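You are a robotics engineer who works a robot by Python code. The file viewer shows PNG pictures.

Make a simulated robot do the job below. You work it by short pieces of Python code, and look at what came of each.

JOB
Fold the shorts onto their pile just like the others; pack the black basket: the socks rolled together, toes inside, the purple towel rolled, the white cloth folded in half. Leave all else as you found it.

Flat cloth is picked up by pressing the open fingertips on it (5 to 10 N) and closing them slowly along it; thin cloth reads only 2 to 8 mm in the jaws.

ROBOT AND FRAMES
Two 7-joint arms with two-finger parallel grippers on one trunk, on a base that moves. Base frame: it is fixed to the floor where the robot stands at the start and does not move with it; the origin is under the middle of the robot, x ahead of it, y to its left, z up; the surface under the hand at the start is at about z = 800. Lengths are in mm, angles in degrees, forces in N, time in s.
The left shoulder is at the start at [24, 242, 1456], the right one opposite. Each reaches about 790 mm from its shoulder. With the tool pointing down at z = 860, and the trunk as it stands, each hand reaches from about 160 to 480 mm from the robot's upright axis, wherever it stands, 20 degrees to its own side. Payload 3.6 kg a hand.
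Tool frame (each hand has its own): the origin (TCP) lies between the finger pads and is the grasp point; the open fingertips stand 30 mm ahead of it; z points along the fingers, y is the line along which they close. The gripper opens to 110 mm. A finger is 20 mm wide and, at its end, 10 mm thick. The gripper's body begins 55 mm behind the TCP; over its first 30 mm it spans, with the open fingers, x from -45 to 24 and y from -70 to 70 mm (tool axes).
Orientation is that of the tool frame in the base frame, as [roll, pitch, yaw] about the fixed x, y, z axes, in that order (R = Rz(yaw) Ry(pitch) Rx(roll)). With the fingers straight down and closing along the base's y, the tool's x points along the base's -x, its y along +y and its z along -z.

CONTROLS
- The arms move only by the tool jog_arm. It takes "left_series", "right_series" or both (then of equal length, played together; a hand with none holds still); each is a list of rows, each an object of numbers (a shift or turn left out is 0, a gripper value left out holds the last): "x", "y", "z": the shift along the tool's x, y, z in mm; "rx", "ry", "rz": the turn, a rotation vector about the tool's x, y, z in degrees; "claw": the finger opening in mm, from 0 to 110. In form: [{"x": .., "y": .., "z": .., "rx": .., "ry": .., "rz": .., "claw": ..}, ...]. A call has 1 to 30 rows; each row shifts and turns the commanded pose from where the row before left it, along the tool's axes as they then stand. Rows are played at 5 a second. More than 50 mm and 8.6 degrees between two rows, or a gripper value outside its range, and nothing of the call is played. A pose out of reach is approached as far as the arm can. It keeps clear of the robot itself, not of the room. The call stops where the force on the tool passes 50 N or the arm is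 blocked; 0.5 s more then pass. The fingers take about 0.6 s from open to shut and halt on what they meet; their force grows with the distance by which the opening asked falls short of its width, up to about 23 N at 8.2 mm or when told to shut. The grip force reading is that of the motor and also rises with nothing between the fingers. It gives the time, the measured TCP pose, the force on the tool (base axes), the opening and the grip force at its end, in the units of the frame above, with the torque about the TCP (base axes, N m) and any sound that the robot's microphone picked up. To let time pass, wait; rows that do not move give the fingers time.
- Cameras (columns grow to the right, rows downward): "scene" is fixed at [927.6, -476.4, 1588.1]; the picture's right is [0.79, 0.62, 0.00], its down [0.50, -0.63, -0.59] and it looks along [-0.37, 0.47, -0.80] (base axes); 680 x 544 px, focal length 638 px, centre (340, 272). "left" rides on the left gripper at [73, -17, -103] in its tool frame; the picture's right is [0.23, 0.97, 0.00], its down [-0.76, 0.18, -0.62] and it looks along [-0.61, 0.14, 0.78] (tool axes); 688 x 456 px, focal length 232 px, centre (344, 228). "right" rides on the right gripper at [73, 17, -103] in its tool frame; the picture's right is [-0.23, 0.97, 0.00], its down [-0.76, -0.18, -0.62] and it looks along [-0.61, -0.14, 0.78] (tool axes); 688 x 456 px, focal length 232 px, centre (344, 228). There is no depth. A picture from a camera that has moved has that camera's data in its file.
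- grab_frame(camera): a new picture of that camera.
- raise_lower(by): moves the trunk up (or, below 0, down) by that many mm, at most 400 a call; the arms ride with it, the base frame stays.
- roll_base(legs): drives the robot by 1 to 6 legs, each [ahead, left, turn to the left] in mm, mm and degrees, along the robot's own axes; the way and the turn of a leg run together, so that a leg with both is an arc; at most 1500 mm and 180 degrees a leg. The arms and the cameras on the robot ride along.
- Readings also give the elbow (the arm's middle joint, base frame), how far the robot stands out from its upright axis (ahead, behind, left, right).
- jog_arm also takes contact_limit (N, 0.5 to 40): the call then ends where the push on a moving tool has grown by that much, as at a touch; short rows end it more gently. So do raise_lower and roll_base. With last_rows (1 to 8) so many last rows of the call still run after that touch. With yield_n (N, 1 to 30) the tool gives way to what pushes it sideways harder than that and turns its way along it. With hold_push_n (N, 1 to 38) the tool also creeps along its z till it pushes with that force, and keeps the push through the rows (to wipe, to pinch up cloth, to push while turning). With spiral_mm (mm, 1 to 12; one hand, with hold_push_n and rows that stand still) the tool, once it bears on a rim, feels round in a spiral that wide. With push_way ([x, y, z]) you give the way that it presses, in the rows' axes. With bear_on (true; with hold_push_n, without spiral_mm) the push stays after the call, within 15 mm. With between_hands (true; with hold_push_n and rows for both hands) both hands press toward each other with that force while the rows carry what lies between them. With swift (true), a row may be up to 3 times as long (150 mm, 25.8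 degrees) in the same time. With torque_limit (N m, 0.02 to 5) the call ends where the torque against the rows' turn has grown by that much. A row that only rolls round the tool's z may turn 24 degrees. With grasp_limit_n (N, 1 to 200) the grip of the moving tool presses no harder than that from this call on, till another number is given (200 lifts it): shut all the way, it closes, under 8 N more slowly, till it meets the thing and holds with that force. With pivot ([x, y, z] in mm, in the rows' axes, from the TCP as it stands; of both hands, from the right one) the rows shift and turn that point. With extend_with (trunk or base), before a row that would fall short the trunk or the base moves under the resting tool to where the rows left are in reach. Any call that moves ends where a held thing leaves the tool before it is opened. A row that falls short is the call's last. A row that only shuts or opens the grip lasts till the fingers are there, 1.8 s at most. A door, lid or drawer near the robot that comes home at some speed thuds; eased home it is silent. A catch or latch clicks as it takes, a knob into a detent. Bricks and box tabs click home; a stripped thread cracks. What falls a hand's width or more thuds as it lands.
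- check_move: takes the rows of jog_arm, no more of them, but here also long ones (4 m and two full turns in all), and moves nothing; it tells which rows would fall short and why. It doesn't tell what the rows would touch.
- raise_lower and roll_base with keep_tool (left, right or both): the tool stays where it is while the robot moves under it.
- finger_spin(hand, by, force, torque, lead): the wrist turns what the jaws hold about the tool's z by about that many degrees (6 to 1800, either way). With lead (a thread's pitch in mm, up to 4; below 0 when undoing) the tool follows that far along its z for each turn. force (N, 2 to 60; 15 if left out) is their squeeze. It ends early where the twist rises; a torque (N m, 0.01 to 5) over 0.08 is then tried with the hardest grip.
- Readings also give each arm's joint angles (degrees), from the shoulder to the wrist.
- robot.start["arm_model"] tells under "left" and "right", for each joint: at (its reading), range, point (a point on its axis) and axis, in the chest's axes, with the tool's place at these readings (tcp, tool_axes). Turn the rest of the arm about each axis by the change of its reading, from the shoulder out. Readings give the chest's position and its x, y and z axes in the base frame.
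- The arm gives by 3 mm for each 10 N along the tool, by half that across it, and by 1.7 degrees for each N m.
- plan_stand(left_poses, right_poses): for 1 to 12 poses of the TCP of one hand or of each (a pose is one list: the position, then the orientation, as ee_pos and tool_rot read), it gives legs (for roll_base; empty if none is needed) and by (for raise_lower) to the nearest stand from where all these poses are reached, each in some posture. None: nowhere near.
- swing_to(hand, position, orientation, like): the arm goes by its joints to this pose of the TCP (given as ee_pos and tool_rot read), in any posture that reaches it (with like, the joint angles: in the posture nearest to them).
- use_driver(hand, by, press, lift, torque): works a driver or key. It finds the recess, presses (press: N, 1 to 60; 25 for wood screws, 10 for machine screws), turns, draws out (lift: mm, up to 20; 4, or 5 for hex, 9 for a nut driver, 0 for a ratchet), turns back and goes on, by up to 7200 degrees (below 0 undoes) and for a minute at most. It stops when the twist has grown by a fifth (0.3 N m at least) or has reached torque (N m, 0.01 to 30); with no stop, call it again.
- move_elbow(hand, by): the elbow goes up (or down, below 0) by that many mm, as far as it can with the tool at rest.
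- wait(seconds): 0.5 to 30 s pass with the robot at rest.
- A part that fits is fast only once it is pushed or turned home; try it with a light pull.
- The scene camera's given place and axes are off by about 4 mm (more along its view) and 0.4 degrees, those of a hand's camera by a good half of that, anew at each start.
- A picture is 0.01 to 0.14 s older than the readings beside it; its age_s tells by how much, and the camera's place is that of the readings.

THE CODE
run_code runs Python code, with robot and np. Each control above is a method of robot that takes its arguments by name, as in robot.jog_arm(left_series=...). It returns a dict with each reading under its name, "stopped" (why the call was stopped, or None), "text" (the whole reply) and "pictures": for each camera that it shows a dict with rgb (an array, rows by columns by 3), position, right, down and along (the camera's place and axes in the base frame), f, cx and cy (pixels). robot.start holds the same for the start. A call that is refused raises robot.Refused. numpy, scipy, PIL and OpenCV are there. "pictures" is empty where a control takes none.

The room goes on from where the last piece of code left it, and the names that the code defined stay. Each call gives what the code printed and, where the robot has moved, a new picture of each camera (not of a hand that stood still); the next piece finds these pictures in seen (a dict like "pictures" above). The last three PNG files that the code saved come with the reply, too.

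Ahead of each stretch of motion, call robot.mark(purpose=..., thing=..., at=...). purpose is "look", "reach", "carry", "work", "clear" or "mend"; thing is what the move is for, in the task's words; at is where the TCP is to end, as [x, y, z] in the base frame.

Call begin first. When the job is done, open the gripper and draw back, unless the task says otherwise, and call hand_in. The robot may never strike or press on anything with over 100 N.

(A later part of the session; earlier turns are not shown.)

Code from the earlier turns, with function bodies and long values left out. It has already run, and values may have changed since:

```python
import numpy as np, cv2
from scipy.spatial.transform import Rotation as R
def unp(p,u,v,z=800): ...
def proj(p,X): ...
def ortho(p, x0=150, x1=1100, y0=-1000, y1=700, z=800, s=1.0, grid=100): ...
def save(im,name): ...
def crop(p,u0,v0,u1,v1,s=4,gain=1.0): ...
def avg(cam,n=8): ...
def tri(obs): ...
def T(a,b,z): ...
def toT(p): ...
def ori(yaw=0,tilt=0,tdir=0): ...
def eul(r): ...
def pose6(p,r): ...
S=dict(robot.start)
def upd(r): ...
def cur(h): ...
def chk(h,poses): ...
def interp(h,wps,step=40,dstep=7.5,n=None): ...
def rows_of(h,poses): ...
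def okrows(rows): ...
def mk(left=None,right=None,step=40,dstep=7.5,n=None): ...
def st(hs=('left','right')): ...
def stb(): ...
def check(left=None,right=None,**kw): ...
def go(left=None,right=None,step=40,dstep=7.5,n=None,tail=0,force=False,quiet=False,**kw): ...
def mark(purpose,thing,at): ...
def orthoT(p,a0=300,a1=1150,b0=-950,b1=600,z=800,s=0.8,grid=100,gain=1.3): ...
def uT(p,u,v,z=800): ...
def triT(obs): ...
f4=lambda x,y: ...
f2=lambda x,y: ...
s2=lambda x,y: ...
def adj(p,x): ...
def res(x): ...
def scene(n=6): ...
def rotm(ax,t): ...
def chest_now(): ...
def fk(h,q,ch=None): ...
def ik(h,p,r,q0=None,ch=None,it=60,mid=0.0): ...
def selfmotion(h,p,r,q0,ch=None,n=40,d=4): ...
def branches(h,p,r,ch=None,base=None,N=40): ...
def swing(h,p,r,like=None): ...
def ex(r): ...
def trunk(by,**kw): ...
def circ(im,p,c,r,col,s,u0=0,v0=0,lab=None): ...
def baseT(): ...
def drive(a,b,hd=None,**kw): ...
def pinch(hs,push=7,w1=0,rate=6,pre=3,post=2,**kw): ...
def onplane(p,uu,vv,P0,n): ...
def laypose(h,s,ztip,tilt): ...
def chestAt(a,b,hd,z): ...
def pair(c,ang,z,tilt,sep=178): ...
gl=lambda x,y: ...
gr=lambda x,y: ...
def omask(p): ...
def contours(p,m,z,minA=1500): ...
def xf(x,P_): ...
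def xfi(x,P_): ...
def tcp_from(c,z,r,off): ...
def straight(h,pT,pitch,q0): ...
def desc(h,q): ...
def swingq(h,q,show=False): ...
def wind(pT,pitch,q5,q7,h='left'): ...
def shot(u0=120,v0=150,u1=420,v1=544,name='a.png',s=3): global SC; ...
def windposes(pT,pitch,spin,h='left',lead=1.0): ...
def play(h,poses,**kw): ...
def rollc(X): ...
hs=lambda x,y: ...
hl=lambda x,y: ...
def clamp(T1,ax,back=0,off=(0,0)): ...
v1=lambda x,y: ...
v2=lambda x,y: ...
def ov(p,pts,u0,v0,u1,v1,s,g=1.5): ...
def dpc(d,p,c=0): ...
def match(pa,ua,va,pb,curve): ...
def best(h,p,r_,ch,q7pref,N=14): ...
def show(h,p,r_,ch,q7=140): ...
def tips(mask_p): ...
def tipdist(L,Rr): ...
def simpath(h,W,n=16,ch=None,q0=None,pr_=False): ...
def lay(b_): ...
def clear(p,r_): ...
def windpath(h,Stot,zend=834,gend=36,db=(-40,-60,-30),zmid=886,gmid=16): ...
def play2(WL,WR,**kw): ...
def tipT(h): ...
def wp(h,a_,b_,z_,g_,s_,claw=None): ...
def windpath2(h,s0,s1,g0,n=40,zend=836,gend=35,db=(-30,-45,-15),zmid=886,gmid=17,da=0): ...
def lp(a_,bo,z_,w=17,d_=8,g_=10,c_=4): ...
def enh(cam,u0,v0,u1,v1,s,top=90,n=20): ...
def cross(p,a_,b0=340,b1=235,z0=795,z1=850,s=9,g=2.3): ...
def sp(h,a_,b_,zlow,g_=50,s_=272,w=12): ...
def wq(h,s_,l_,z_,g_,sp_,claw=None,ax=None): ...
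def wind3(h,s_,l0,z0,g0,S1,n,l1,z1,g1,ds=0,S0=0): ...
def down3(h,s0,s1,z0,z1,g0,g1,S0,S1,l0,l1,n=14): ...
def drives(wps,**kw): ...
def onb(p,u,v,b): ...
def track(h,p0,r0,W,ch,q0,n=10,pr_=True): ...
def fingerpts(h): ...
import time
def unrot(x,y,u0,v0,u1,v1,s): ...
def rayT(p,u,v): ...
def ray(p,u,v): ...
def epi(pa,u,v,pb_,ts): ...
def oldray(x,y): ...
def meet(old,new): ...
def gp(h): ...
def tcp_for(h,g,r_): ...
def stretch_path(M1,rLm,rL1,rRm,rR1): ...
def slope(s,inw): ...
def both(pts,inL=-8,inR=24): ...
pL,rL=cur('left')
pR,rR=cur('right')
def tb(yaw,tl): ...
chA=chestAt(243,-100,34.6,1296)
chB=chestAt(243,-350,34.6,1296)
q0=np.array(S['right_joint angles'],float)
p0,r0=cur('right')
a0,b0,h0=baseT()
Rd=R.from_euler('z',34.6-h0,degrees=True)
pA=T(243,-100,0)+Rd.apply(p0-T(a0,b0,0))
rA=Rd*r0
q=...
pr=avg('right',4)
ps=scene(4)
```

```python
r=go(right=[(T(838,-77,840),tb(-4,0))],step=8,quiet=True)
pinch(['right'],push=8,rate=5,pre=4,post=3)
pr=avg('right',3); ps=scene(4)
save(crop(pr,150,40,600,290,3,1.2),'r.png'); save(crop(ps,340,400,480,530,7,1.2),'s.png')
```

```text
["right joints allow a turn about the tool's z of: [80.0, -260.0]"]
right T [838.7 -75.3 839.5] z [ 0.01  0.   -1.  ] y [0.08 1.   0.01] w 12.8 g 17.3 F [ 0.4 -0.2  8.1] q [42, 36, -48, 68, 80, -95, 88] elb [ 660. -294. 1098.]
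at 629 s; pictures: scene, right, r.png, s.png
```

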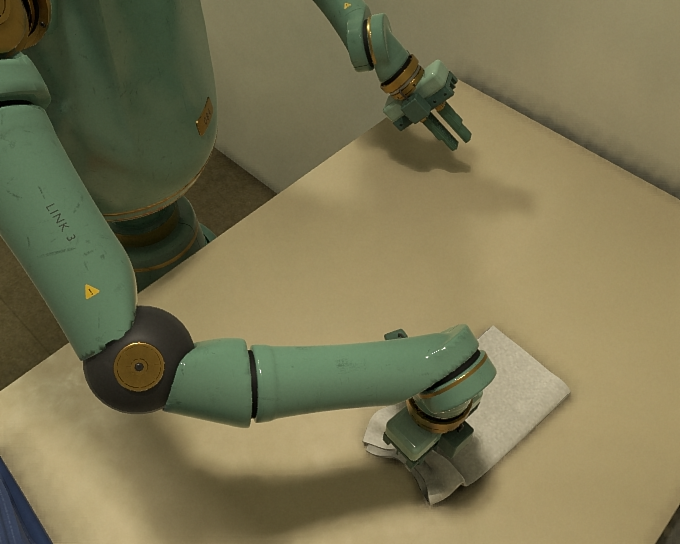

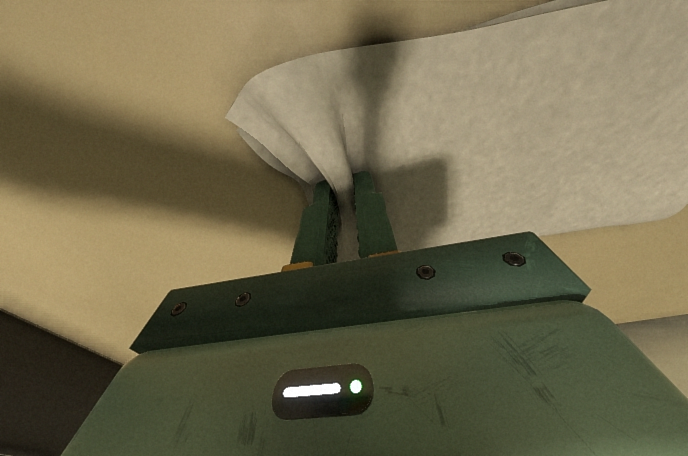

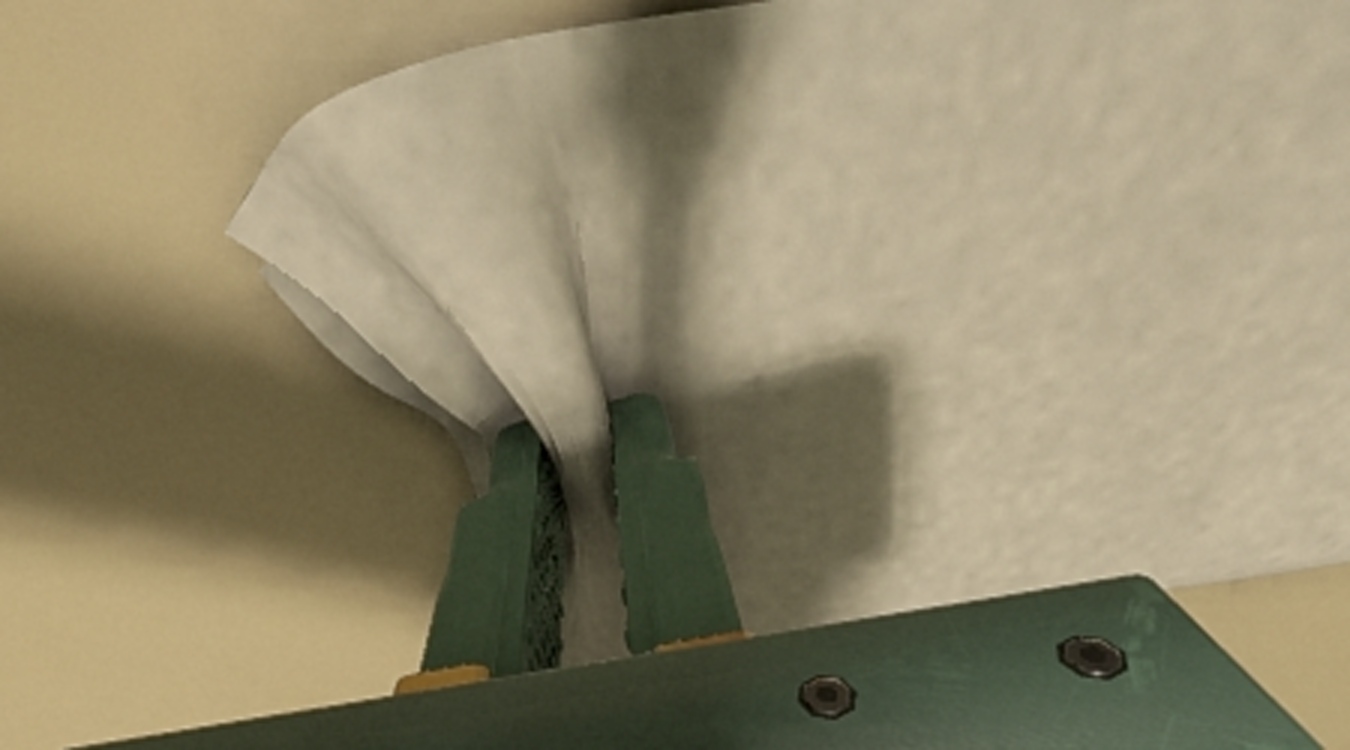

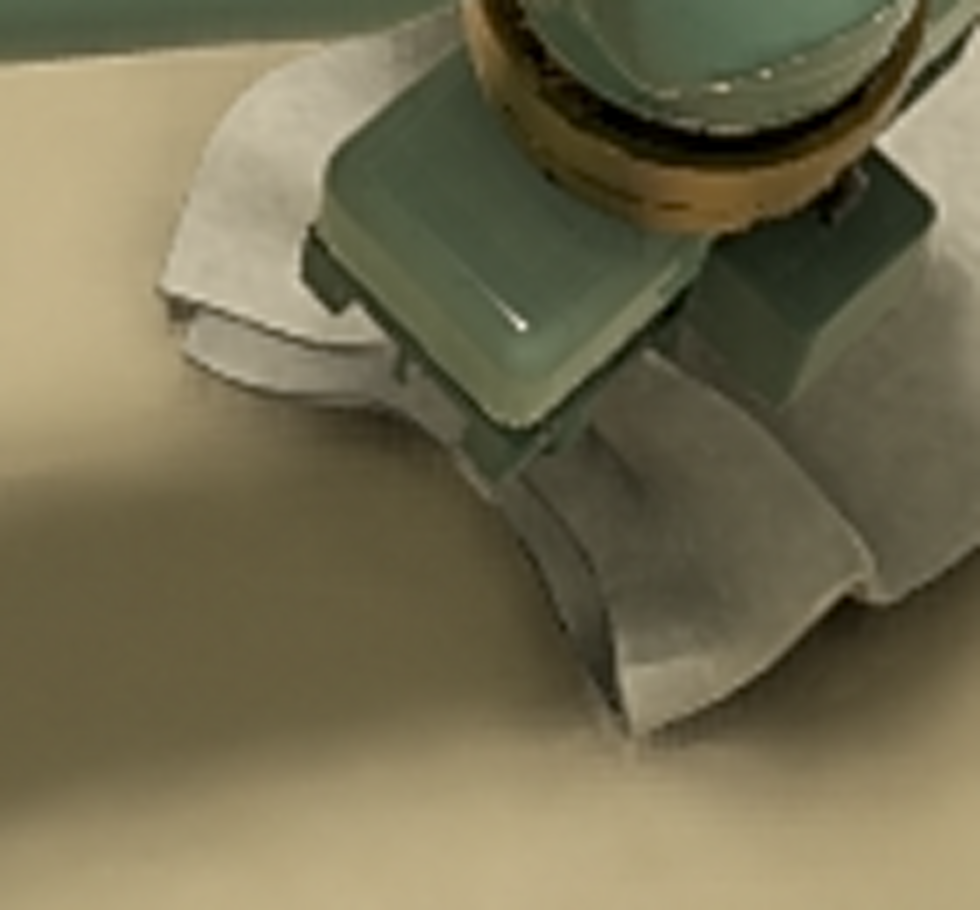

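```python
mark('carry','white cloth',T(822,-735,845))
r=go(right=[(T(838,-72,870),tb(-4,3),0),(T(836,-62,950),tb(-3,15),0)],step=14,tail=1)
pr=avg('right',2); ps=scene(2)
save(crop(pr,150,0,688,290,2.5,1.2),'r.png'); save(crop(ps,340,320,600,530,4,1.2),'s.png')
```

```text
["right joints allow a turn about the tool's z of: [80.0, -260.0]"]
right T [835.3 -62.4 947. ] z [ 0.01  0.25 -0.97] y [0.05 0.97 0.25] w 10.7 g 17.4 F [0.3 0.3 0.9] q [42, 47, -41, 88, 94, -97, 92] elb [ 669. -348. 1129.]
at 631 s; pictures: scene, right, r.png, s.png
```

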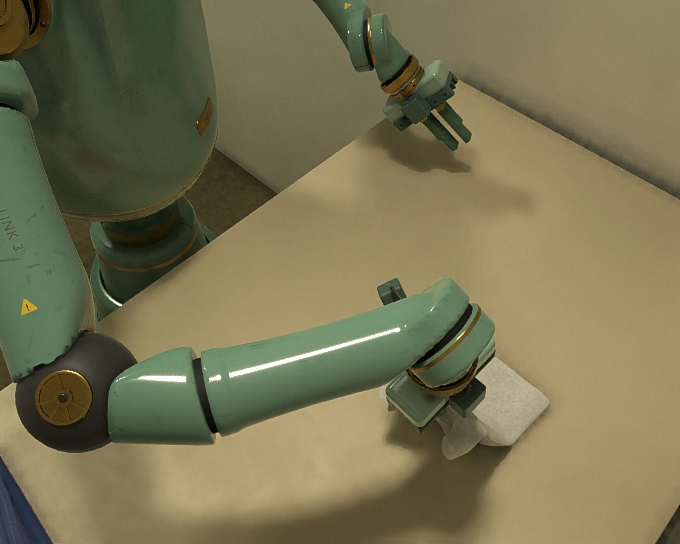

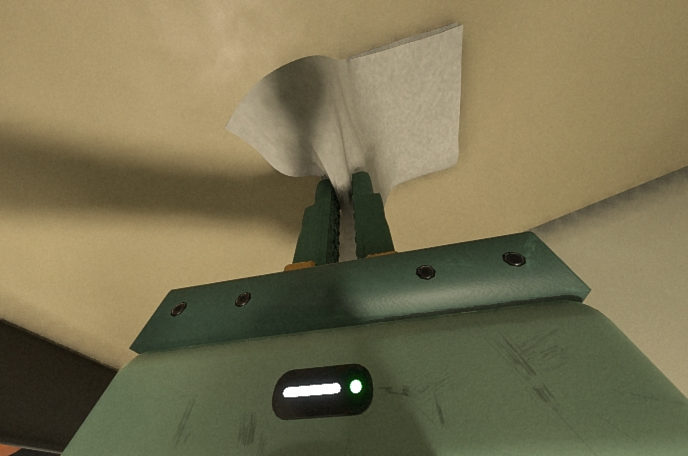

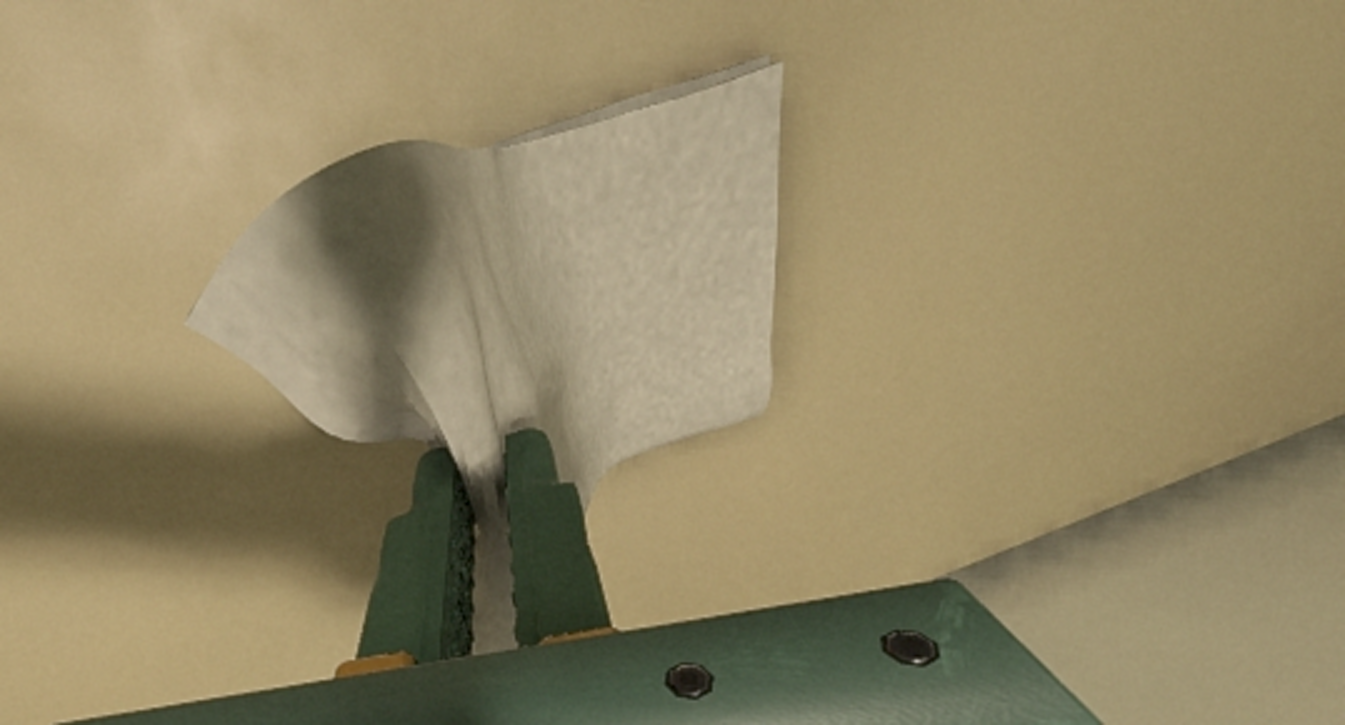

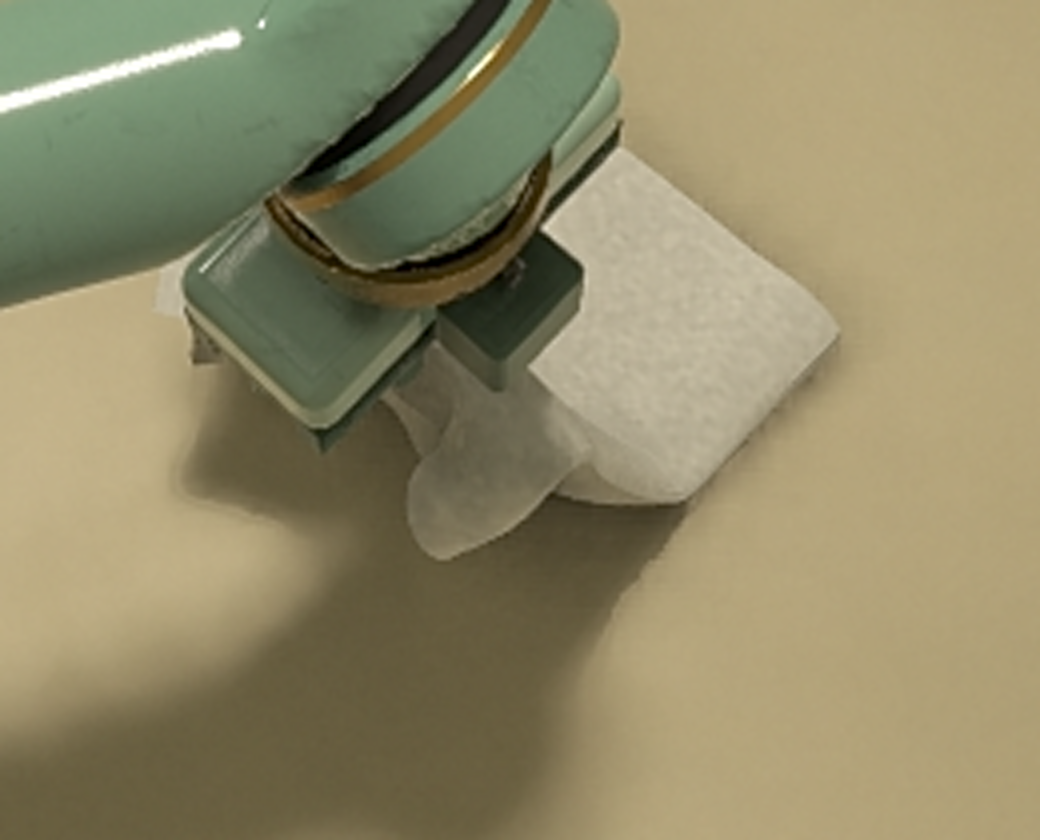

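```python
W=[(T(830,-80,1050),tb(-2,32),0),(T(822,-150,1140),tb(0,50),0)]
print(check(right=W))
r=go(right=W,step=16,tail=3)
pr=avg('right',1); ps=scene(1)
save(crop(pr,100,0,688,290,2.2,1.2),'r.png'); save(crop(ps,240,200,600,544,3,1.2),'s.png')
```

```text
every row is in reach
["right joints allow a turn about the tool's z of: [120.0, -290.0]"]
right T [ 823.  -151.6 1139.7] z [-0.    0.77 -0.64] y [-0.    0.64  0.77] w 8.3 g 17.6 F [-0.5  1.4  0.7] q [1, 77, 8, 106, 134, -72, 62] elb [ 614. -495. 1228.]
at 636 s; pictures: scene, right, r.png, s.png
```

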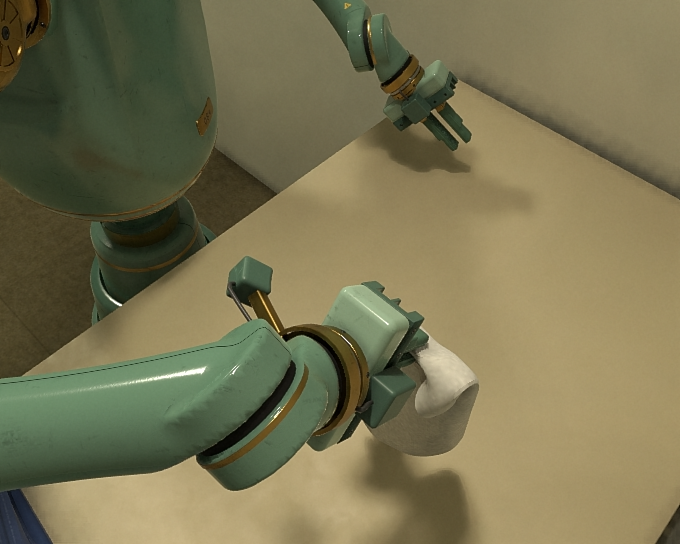

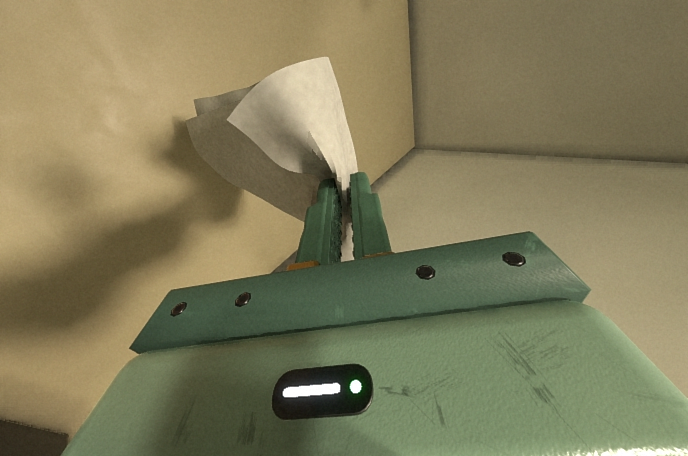

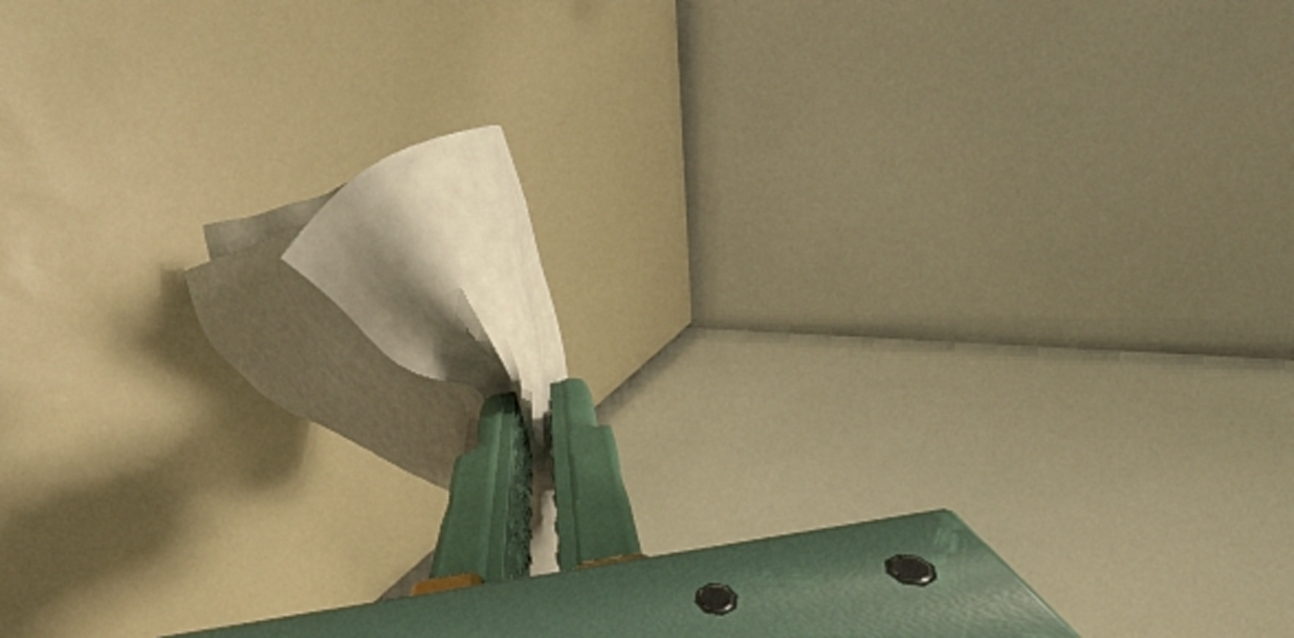

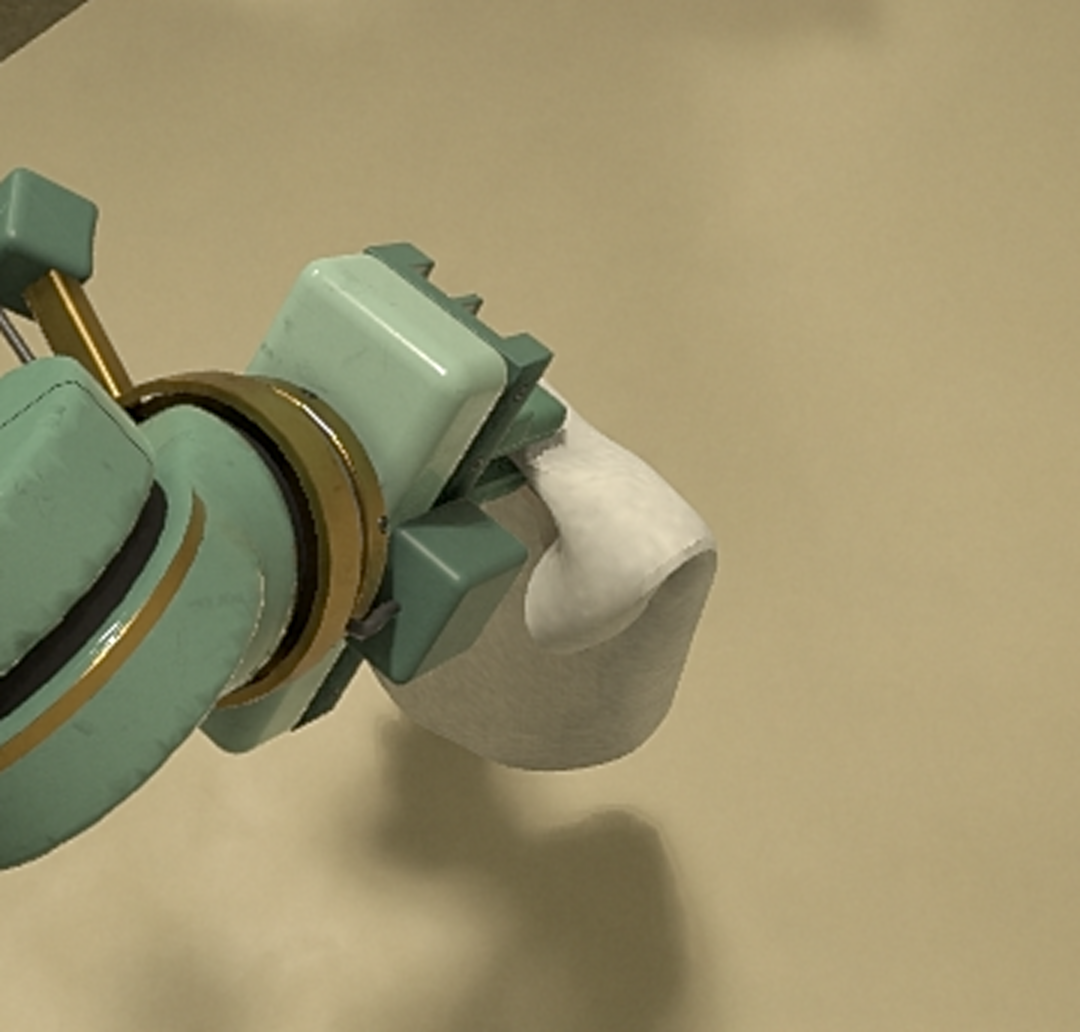

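```python
time.sleep(0.8)
pr=avg('right',3); ps=scene(3); st(['right'])
save(crop(pr,150,30,400,260,4,1.3),'r.png')
tip=toT(cur('right')[0]+cur('right')[1].apply([0,0,28])); print(tip.round())
for nm,(u,v) in [('low',(185,122)),('up',(195,99)),('mid',(240,188)),('sh',(326,57))]:
    o,d=rayT(pr,u,v); print(nm,[((o+d*t).round().astype(int).tolist(),round(np.linalg.norm(o+d*t-tip))) for t in ((290,310,330,350) if nm!='sh' else (140,160,180,200))])
o,d=rayT(ps,425,456); print([((o+d*t).round().astype(int).tolist(),round(np.linalg.norm(o+d*t-tip))) for t in (700,725,750,775)])
```

```text
right T [ 823.  -151.6 1139.7] z [-0.    0.77 -0.64] y [-0.    0.64  0.77] w 8.3 g 17.6 F [-0.5  1.4  0.7] q [1, 77, 8, 106, 134, -72, 62] elb [ 614. -495. 1228.]
[ 823. -130. 1122.]
low [([772, -140, 940], 189), ([774, -135, 921], 207), ([776, -130, 902], 225), ([777, -124, 882], 244)]
up [([758, -123, 945], 189), ([758, -116, 926], 207), ([759, -109, 907], 225), ([759, -102, 888], 244)]
mid [([847, -133, 959], 165), ([854, -127, 941], 183), ([861, -121, 923], 202), ([867, -115, 905], 221)]
sh [([753, -118, 1121], 71), ([753, -104, 1107], 76), ([754, -90, 1094], 85), ([754, -75, 1080], 98)]
[([868, -124, 940], 187), ([864, -116, 917], 209), ([860, -107, 894], 232), ([857, -98, 871], 255)]
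at 638 s; pictures: r.png
```

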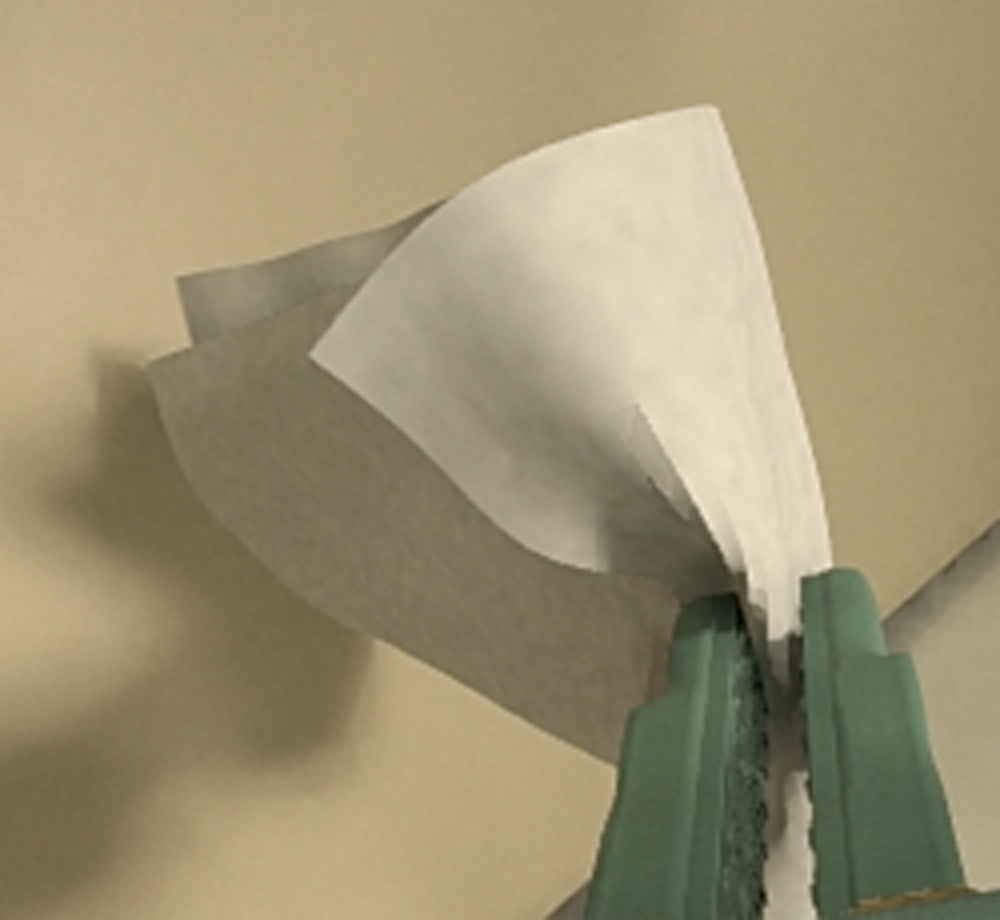

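```python
q0=np.array(S['right_joint angles'],float); p0,r0=cur('right'); a0,b0,h0=baseT()
for bb in (-340,-380):
    chB=chestAt(243,bb,35,1296); print(bb)
    q=track('right',p0+T(0,bb-b0,0),r0,[(T(822,-470,1168),tb(0,55)),(T(822,-560,1165),tb(0,55)),(T(822,-562,1045),tb(0,48)),(T(822,-660,940),tb(0,28)),(T(822,-748,845),tb(0,3)),(T(810,-730,960),tb(0,10))],chB,q0)
```

```text
-340
    0.3 [-16, 68, 37, 104, 143, -90, 63] elb [ 580. -760. 1192.]
    0.3 [-24, 63, 52, 94, 153, -108, 62] elb [ 553. -770. 1181.]
    0.3 [-20, 56, 38, 91, 137, -103, 50] elb [ 539. -754. 1138.]
    0.3 [-20, 54, 35, 78, 118, -105, 37] elb [ 533. -751. 1129.]
    0.3 [-13, 52, 23, 65, 87, -92, 27] elb [ 545. -734. 1114.]
    0.3 [-31, 57, 43, 83, 108, -108, 42] elb [ 521. -774. 1159.]
-380
    0.2 [-10, 72, 26, 106, 139, -80, 63] elb [ 597. -793. 1206.]
    0.3 [-21, 64, 46, 99, 148, -100, 62] elb [ 563. -805. 1181.]
    0.3 [-17, 57, 32, 96, 133, -96, 51] elb [ 548. -791. 1140.]
    0.3 [-20, 55, 29, 84, 116, -98, 41] elb [ 537. -793. 1134.]
    0.3 [-14, 54, 17, 71, 88, -90, 35] elb [ 546. -778. 1120.]
    0.3 [-33, 60, 39, 90, 108, -103, 48] elb [ 526. -817. 1169.]
at 638 s; pictures: none, as the robot has not moved
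```

```python
mark('carry','white cloth',T(822,-748,845))
drive(242,-340)
r=go(right=[(T(822,-450,1168),tb(0,54),0),(T(822,-562,1165),tb(0,54),0),(T(822,-565,1085),tb(0,50),0)],step=14,tail=3)
pr=avg('right',1)
save(crop(pr,0,0,560,300,2.4,1.5),'r.png')
```

```text
left T [535.1  88.8 891.8] z [ 0.68  0.31 -0.67] y [0.55 0.38 0.74] w 16.3 g 0.0 F [-0.1  0.5  0.3] q [29, 40, -60, 105, 18, -62, -7] elb [ 130.  106. 1069.]
right T [ 818.5 -397.9 1139.3] z [-0.    0.77 -0.64] y [0.   0.64 0.77] w 8.3 g 18.3 F [-0.4  0.6  0.6] q [1, 77, 7, 106, 134, -72, 62] elb [ 608. -742. 1228.]
base [ 235.3 -335.4    0. ] hd 35.1 chest [ 258. -319. 1296.] bow 3.9 trunk [-409.0, 354.0] out [520.0, 320.0, 500.0, 610.0] t 640.3
["right joints allow a turn about the tool's z of: [140.0, -260.0]"]
right T [ 821.7 -566.2 1085. ] z [ 0.    0.77 -0.64] y [0.   0.64 0.77] w 8.3 g 18.0 F [-0.6  0.7  1.1] q [-21, 59, 43, 90, 143, -106, 53] elb [ 540. -757. 1156.]
at 645 s; pictures: scene, right, left, r.png
```

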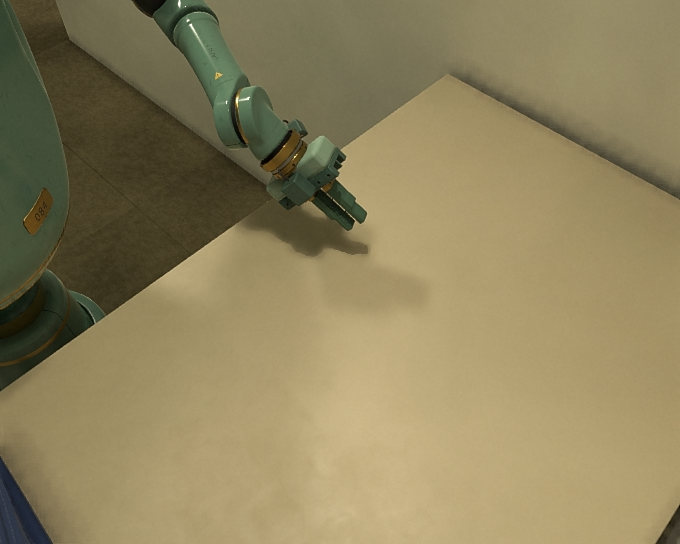

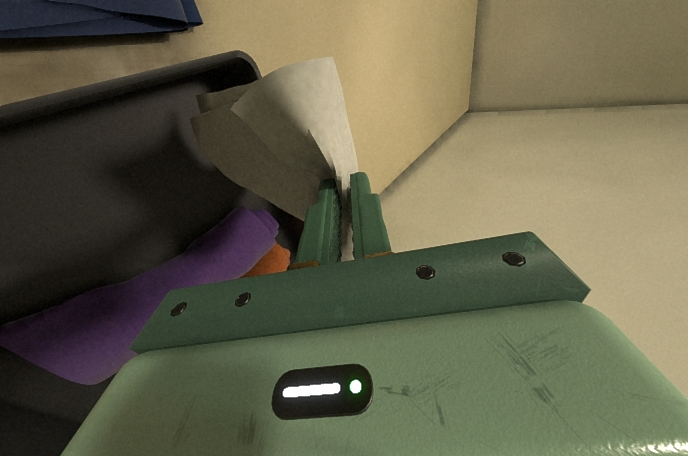

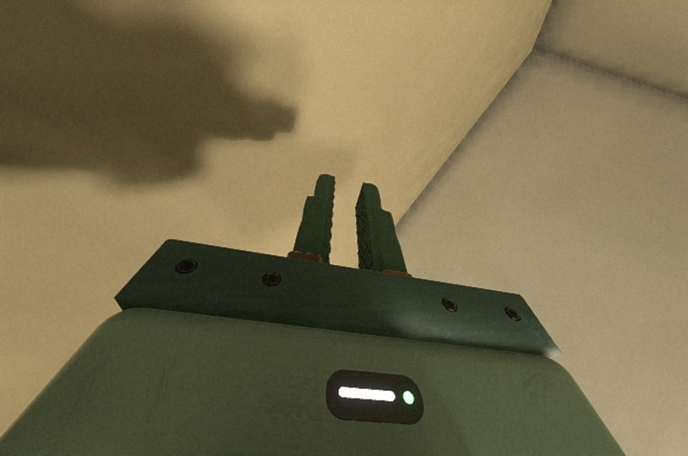

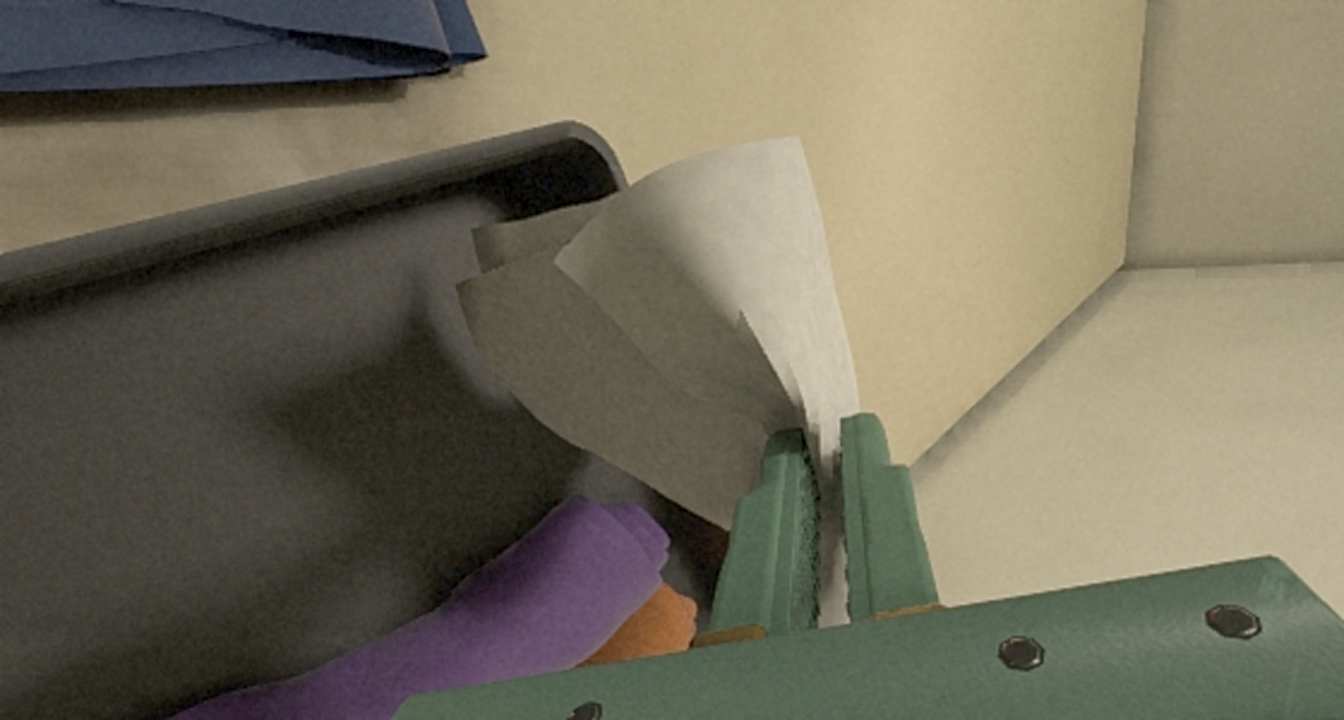

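```python
pr=avg('right',6)
a=orthoT(pr,700,1100,-860,-420,z=892,s=1.6,grid=50,gain=1.8); b=orthoT(pr,700,1100,-860,-420,z=825,s=1.6,grid=50,gain=1.8)
save(np.hstack([a,b]),'o.png'); save(crop(pr,0,160,330,410,4,1.8),'r.png')
```

```text
at 645 s; pictures: o.png, r.png
```

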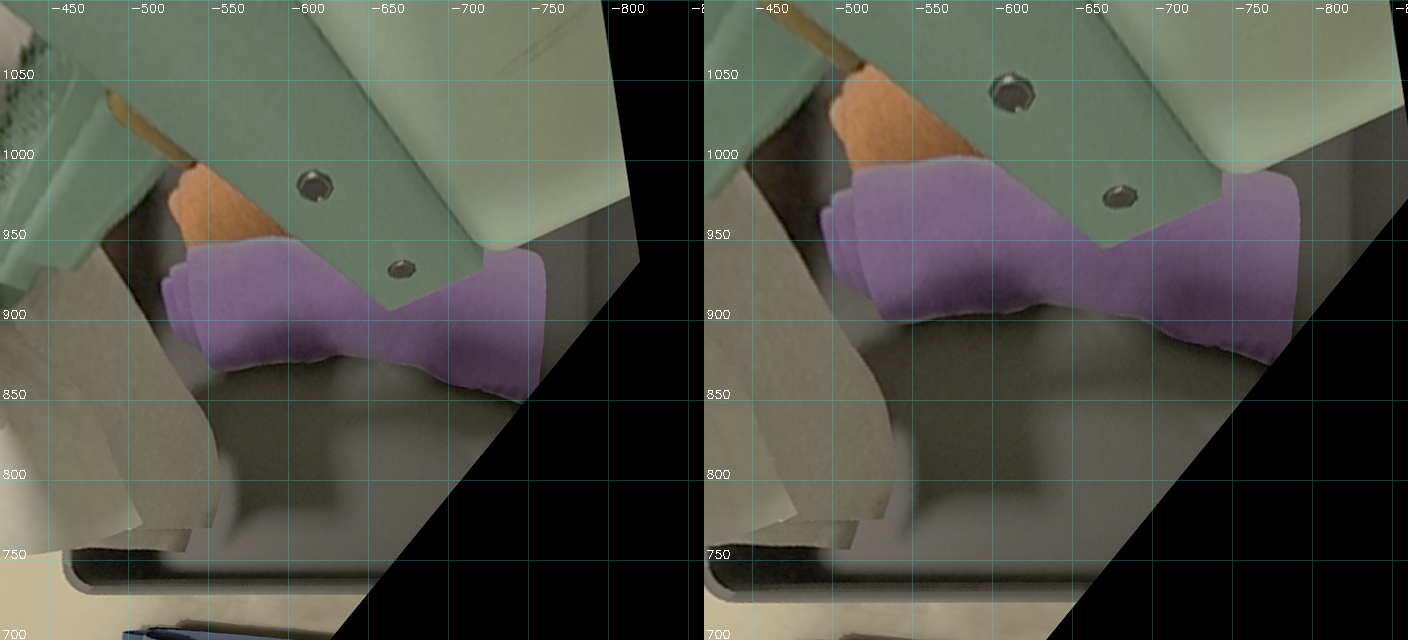

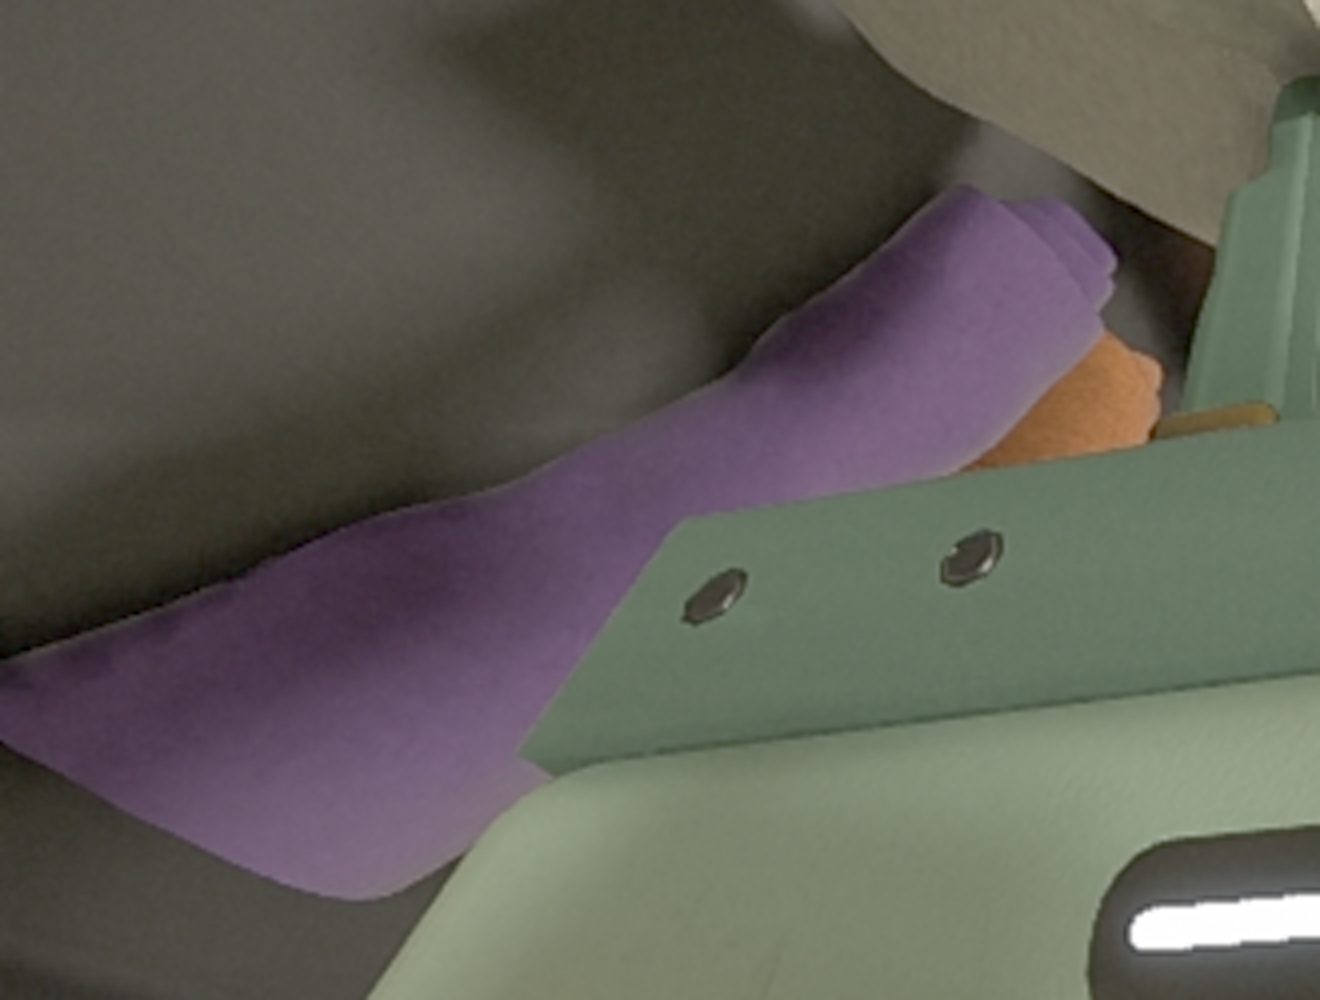

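```python
mark('carry','white cloth',T(812,-722,842))
W=[(T(814,-546,1056),tb(0,50),0),(T(813,-570,1028),tb(0,44),0),(T(812,-628,965),tb(0,32),0),(T(812,-682,902),tb(0,17),0),(T(812,-708,870),tb(0,8),0)]
print(check(right=W))
r=go(right=W,step=14,tail=2)
pr=avg('right',3)
save(crop(pr,0,0,688,330,2,1.5),'r.png')
```

```text
every row is in reach
["right joints allow a turn about the tool's z of: [140.0, -200.0]"]
right T [ 812.1 -708.6  870.8] z [-0.    0.13 -0.99] y [-0.    0.99  0.13] w 7.8 g 18.5 F [0.3 0.2 1.3] q [-16, 52, 27, 73, 93, -98, 34] elb [ 528. -736. 1116.]
at 650 s; pictures: scene, right, r.png
```

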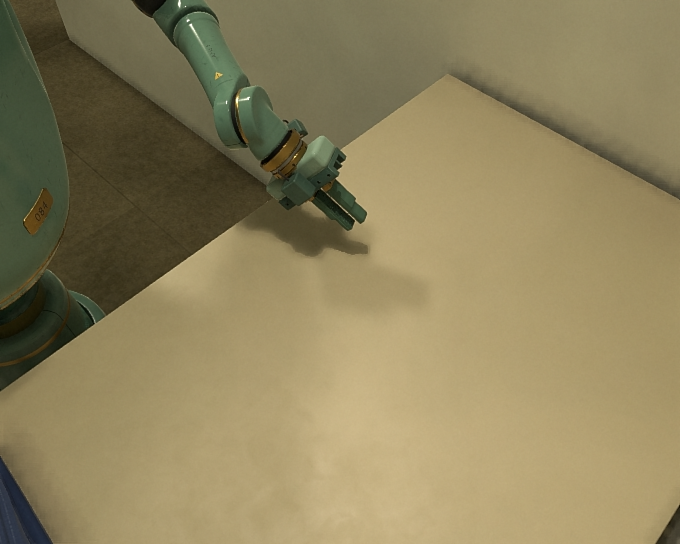

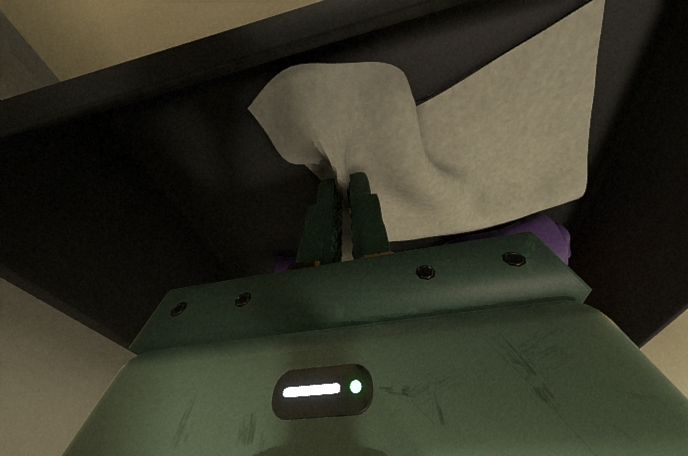

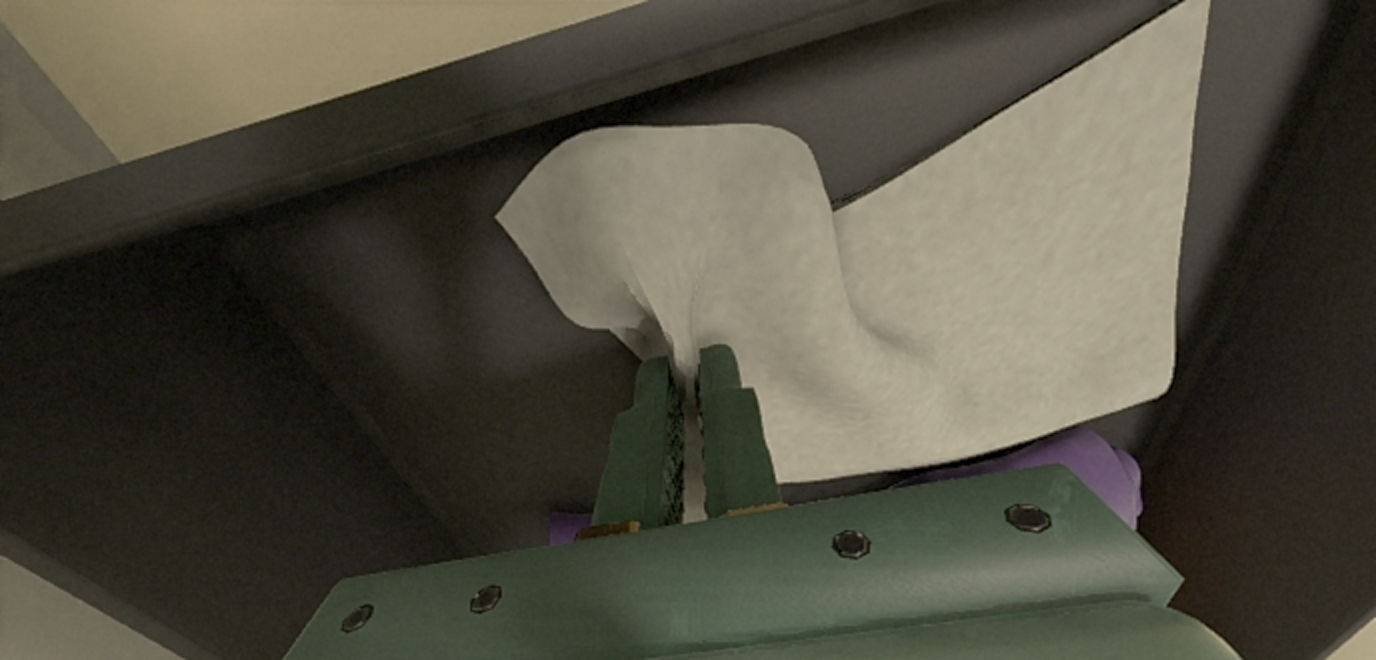

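```python
pr=avg('right',8)
save(orthoT(pr,720,940,-850,-450,z=812,s=3.2,grid=25,gain=1.6),'o.png')
print(uT(pr,604,0,812),uT(pr,585,196,815),uT(pr,417,105,812),uT(pr,248,108,835))
```

```text
[ 753.2 -533.   812. ] [ 897.7 -488.3  815. ] [ 780.4 -643.3  812. ] [ 753.  -741.9  835. ]
at 650 s; pictures: o.png
```

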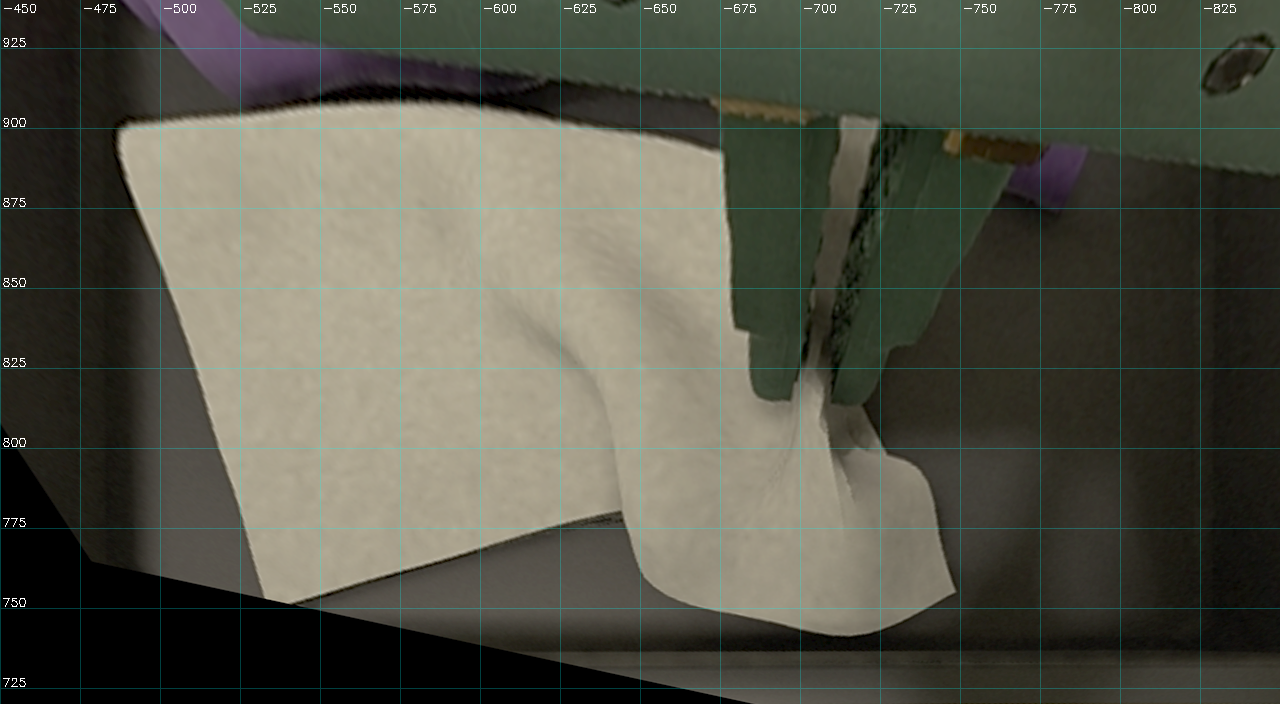

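```python
mark('carry','white cloth',T(810,-750,845))
r=go(right=[(T(810,-722,892),tb(0,10),0),(T(808,-742,885),tb(0,8),0)],step=7,tail=2)
pr=avg('right',4)
save(crop(pr,0,0,688,330,2,1.5),'r.png'); save(orthoT(pr,720,940,-850,-450,z=812,s=3.2,grid=25,gain=1.6),'o.png')
```

```text
["right joints allow a turn about the tool's z of: [140.0, -200.0]"]
right T [ 808.2 -741.9  884.3] z [-0.    0.14 -0.99] y [0.   0.99 0.14] w 7.8 g 18.6 F [0.3 0.4 0.9] q [-20, 54, 32, 70, 96, -99, 30] elb [ 524. -747. 1126.]
at 652 s; pictures: scene, right, r.png, o.png
```

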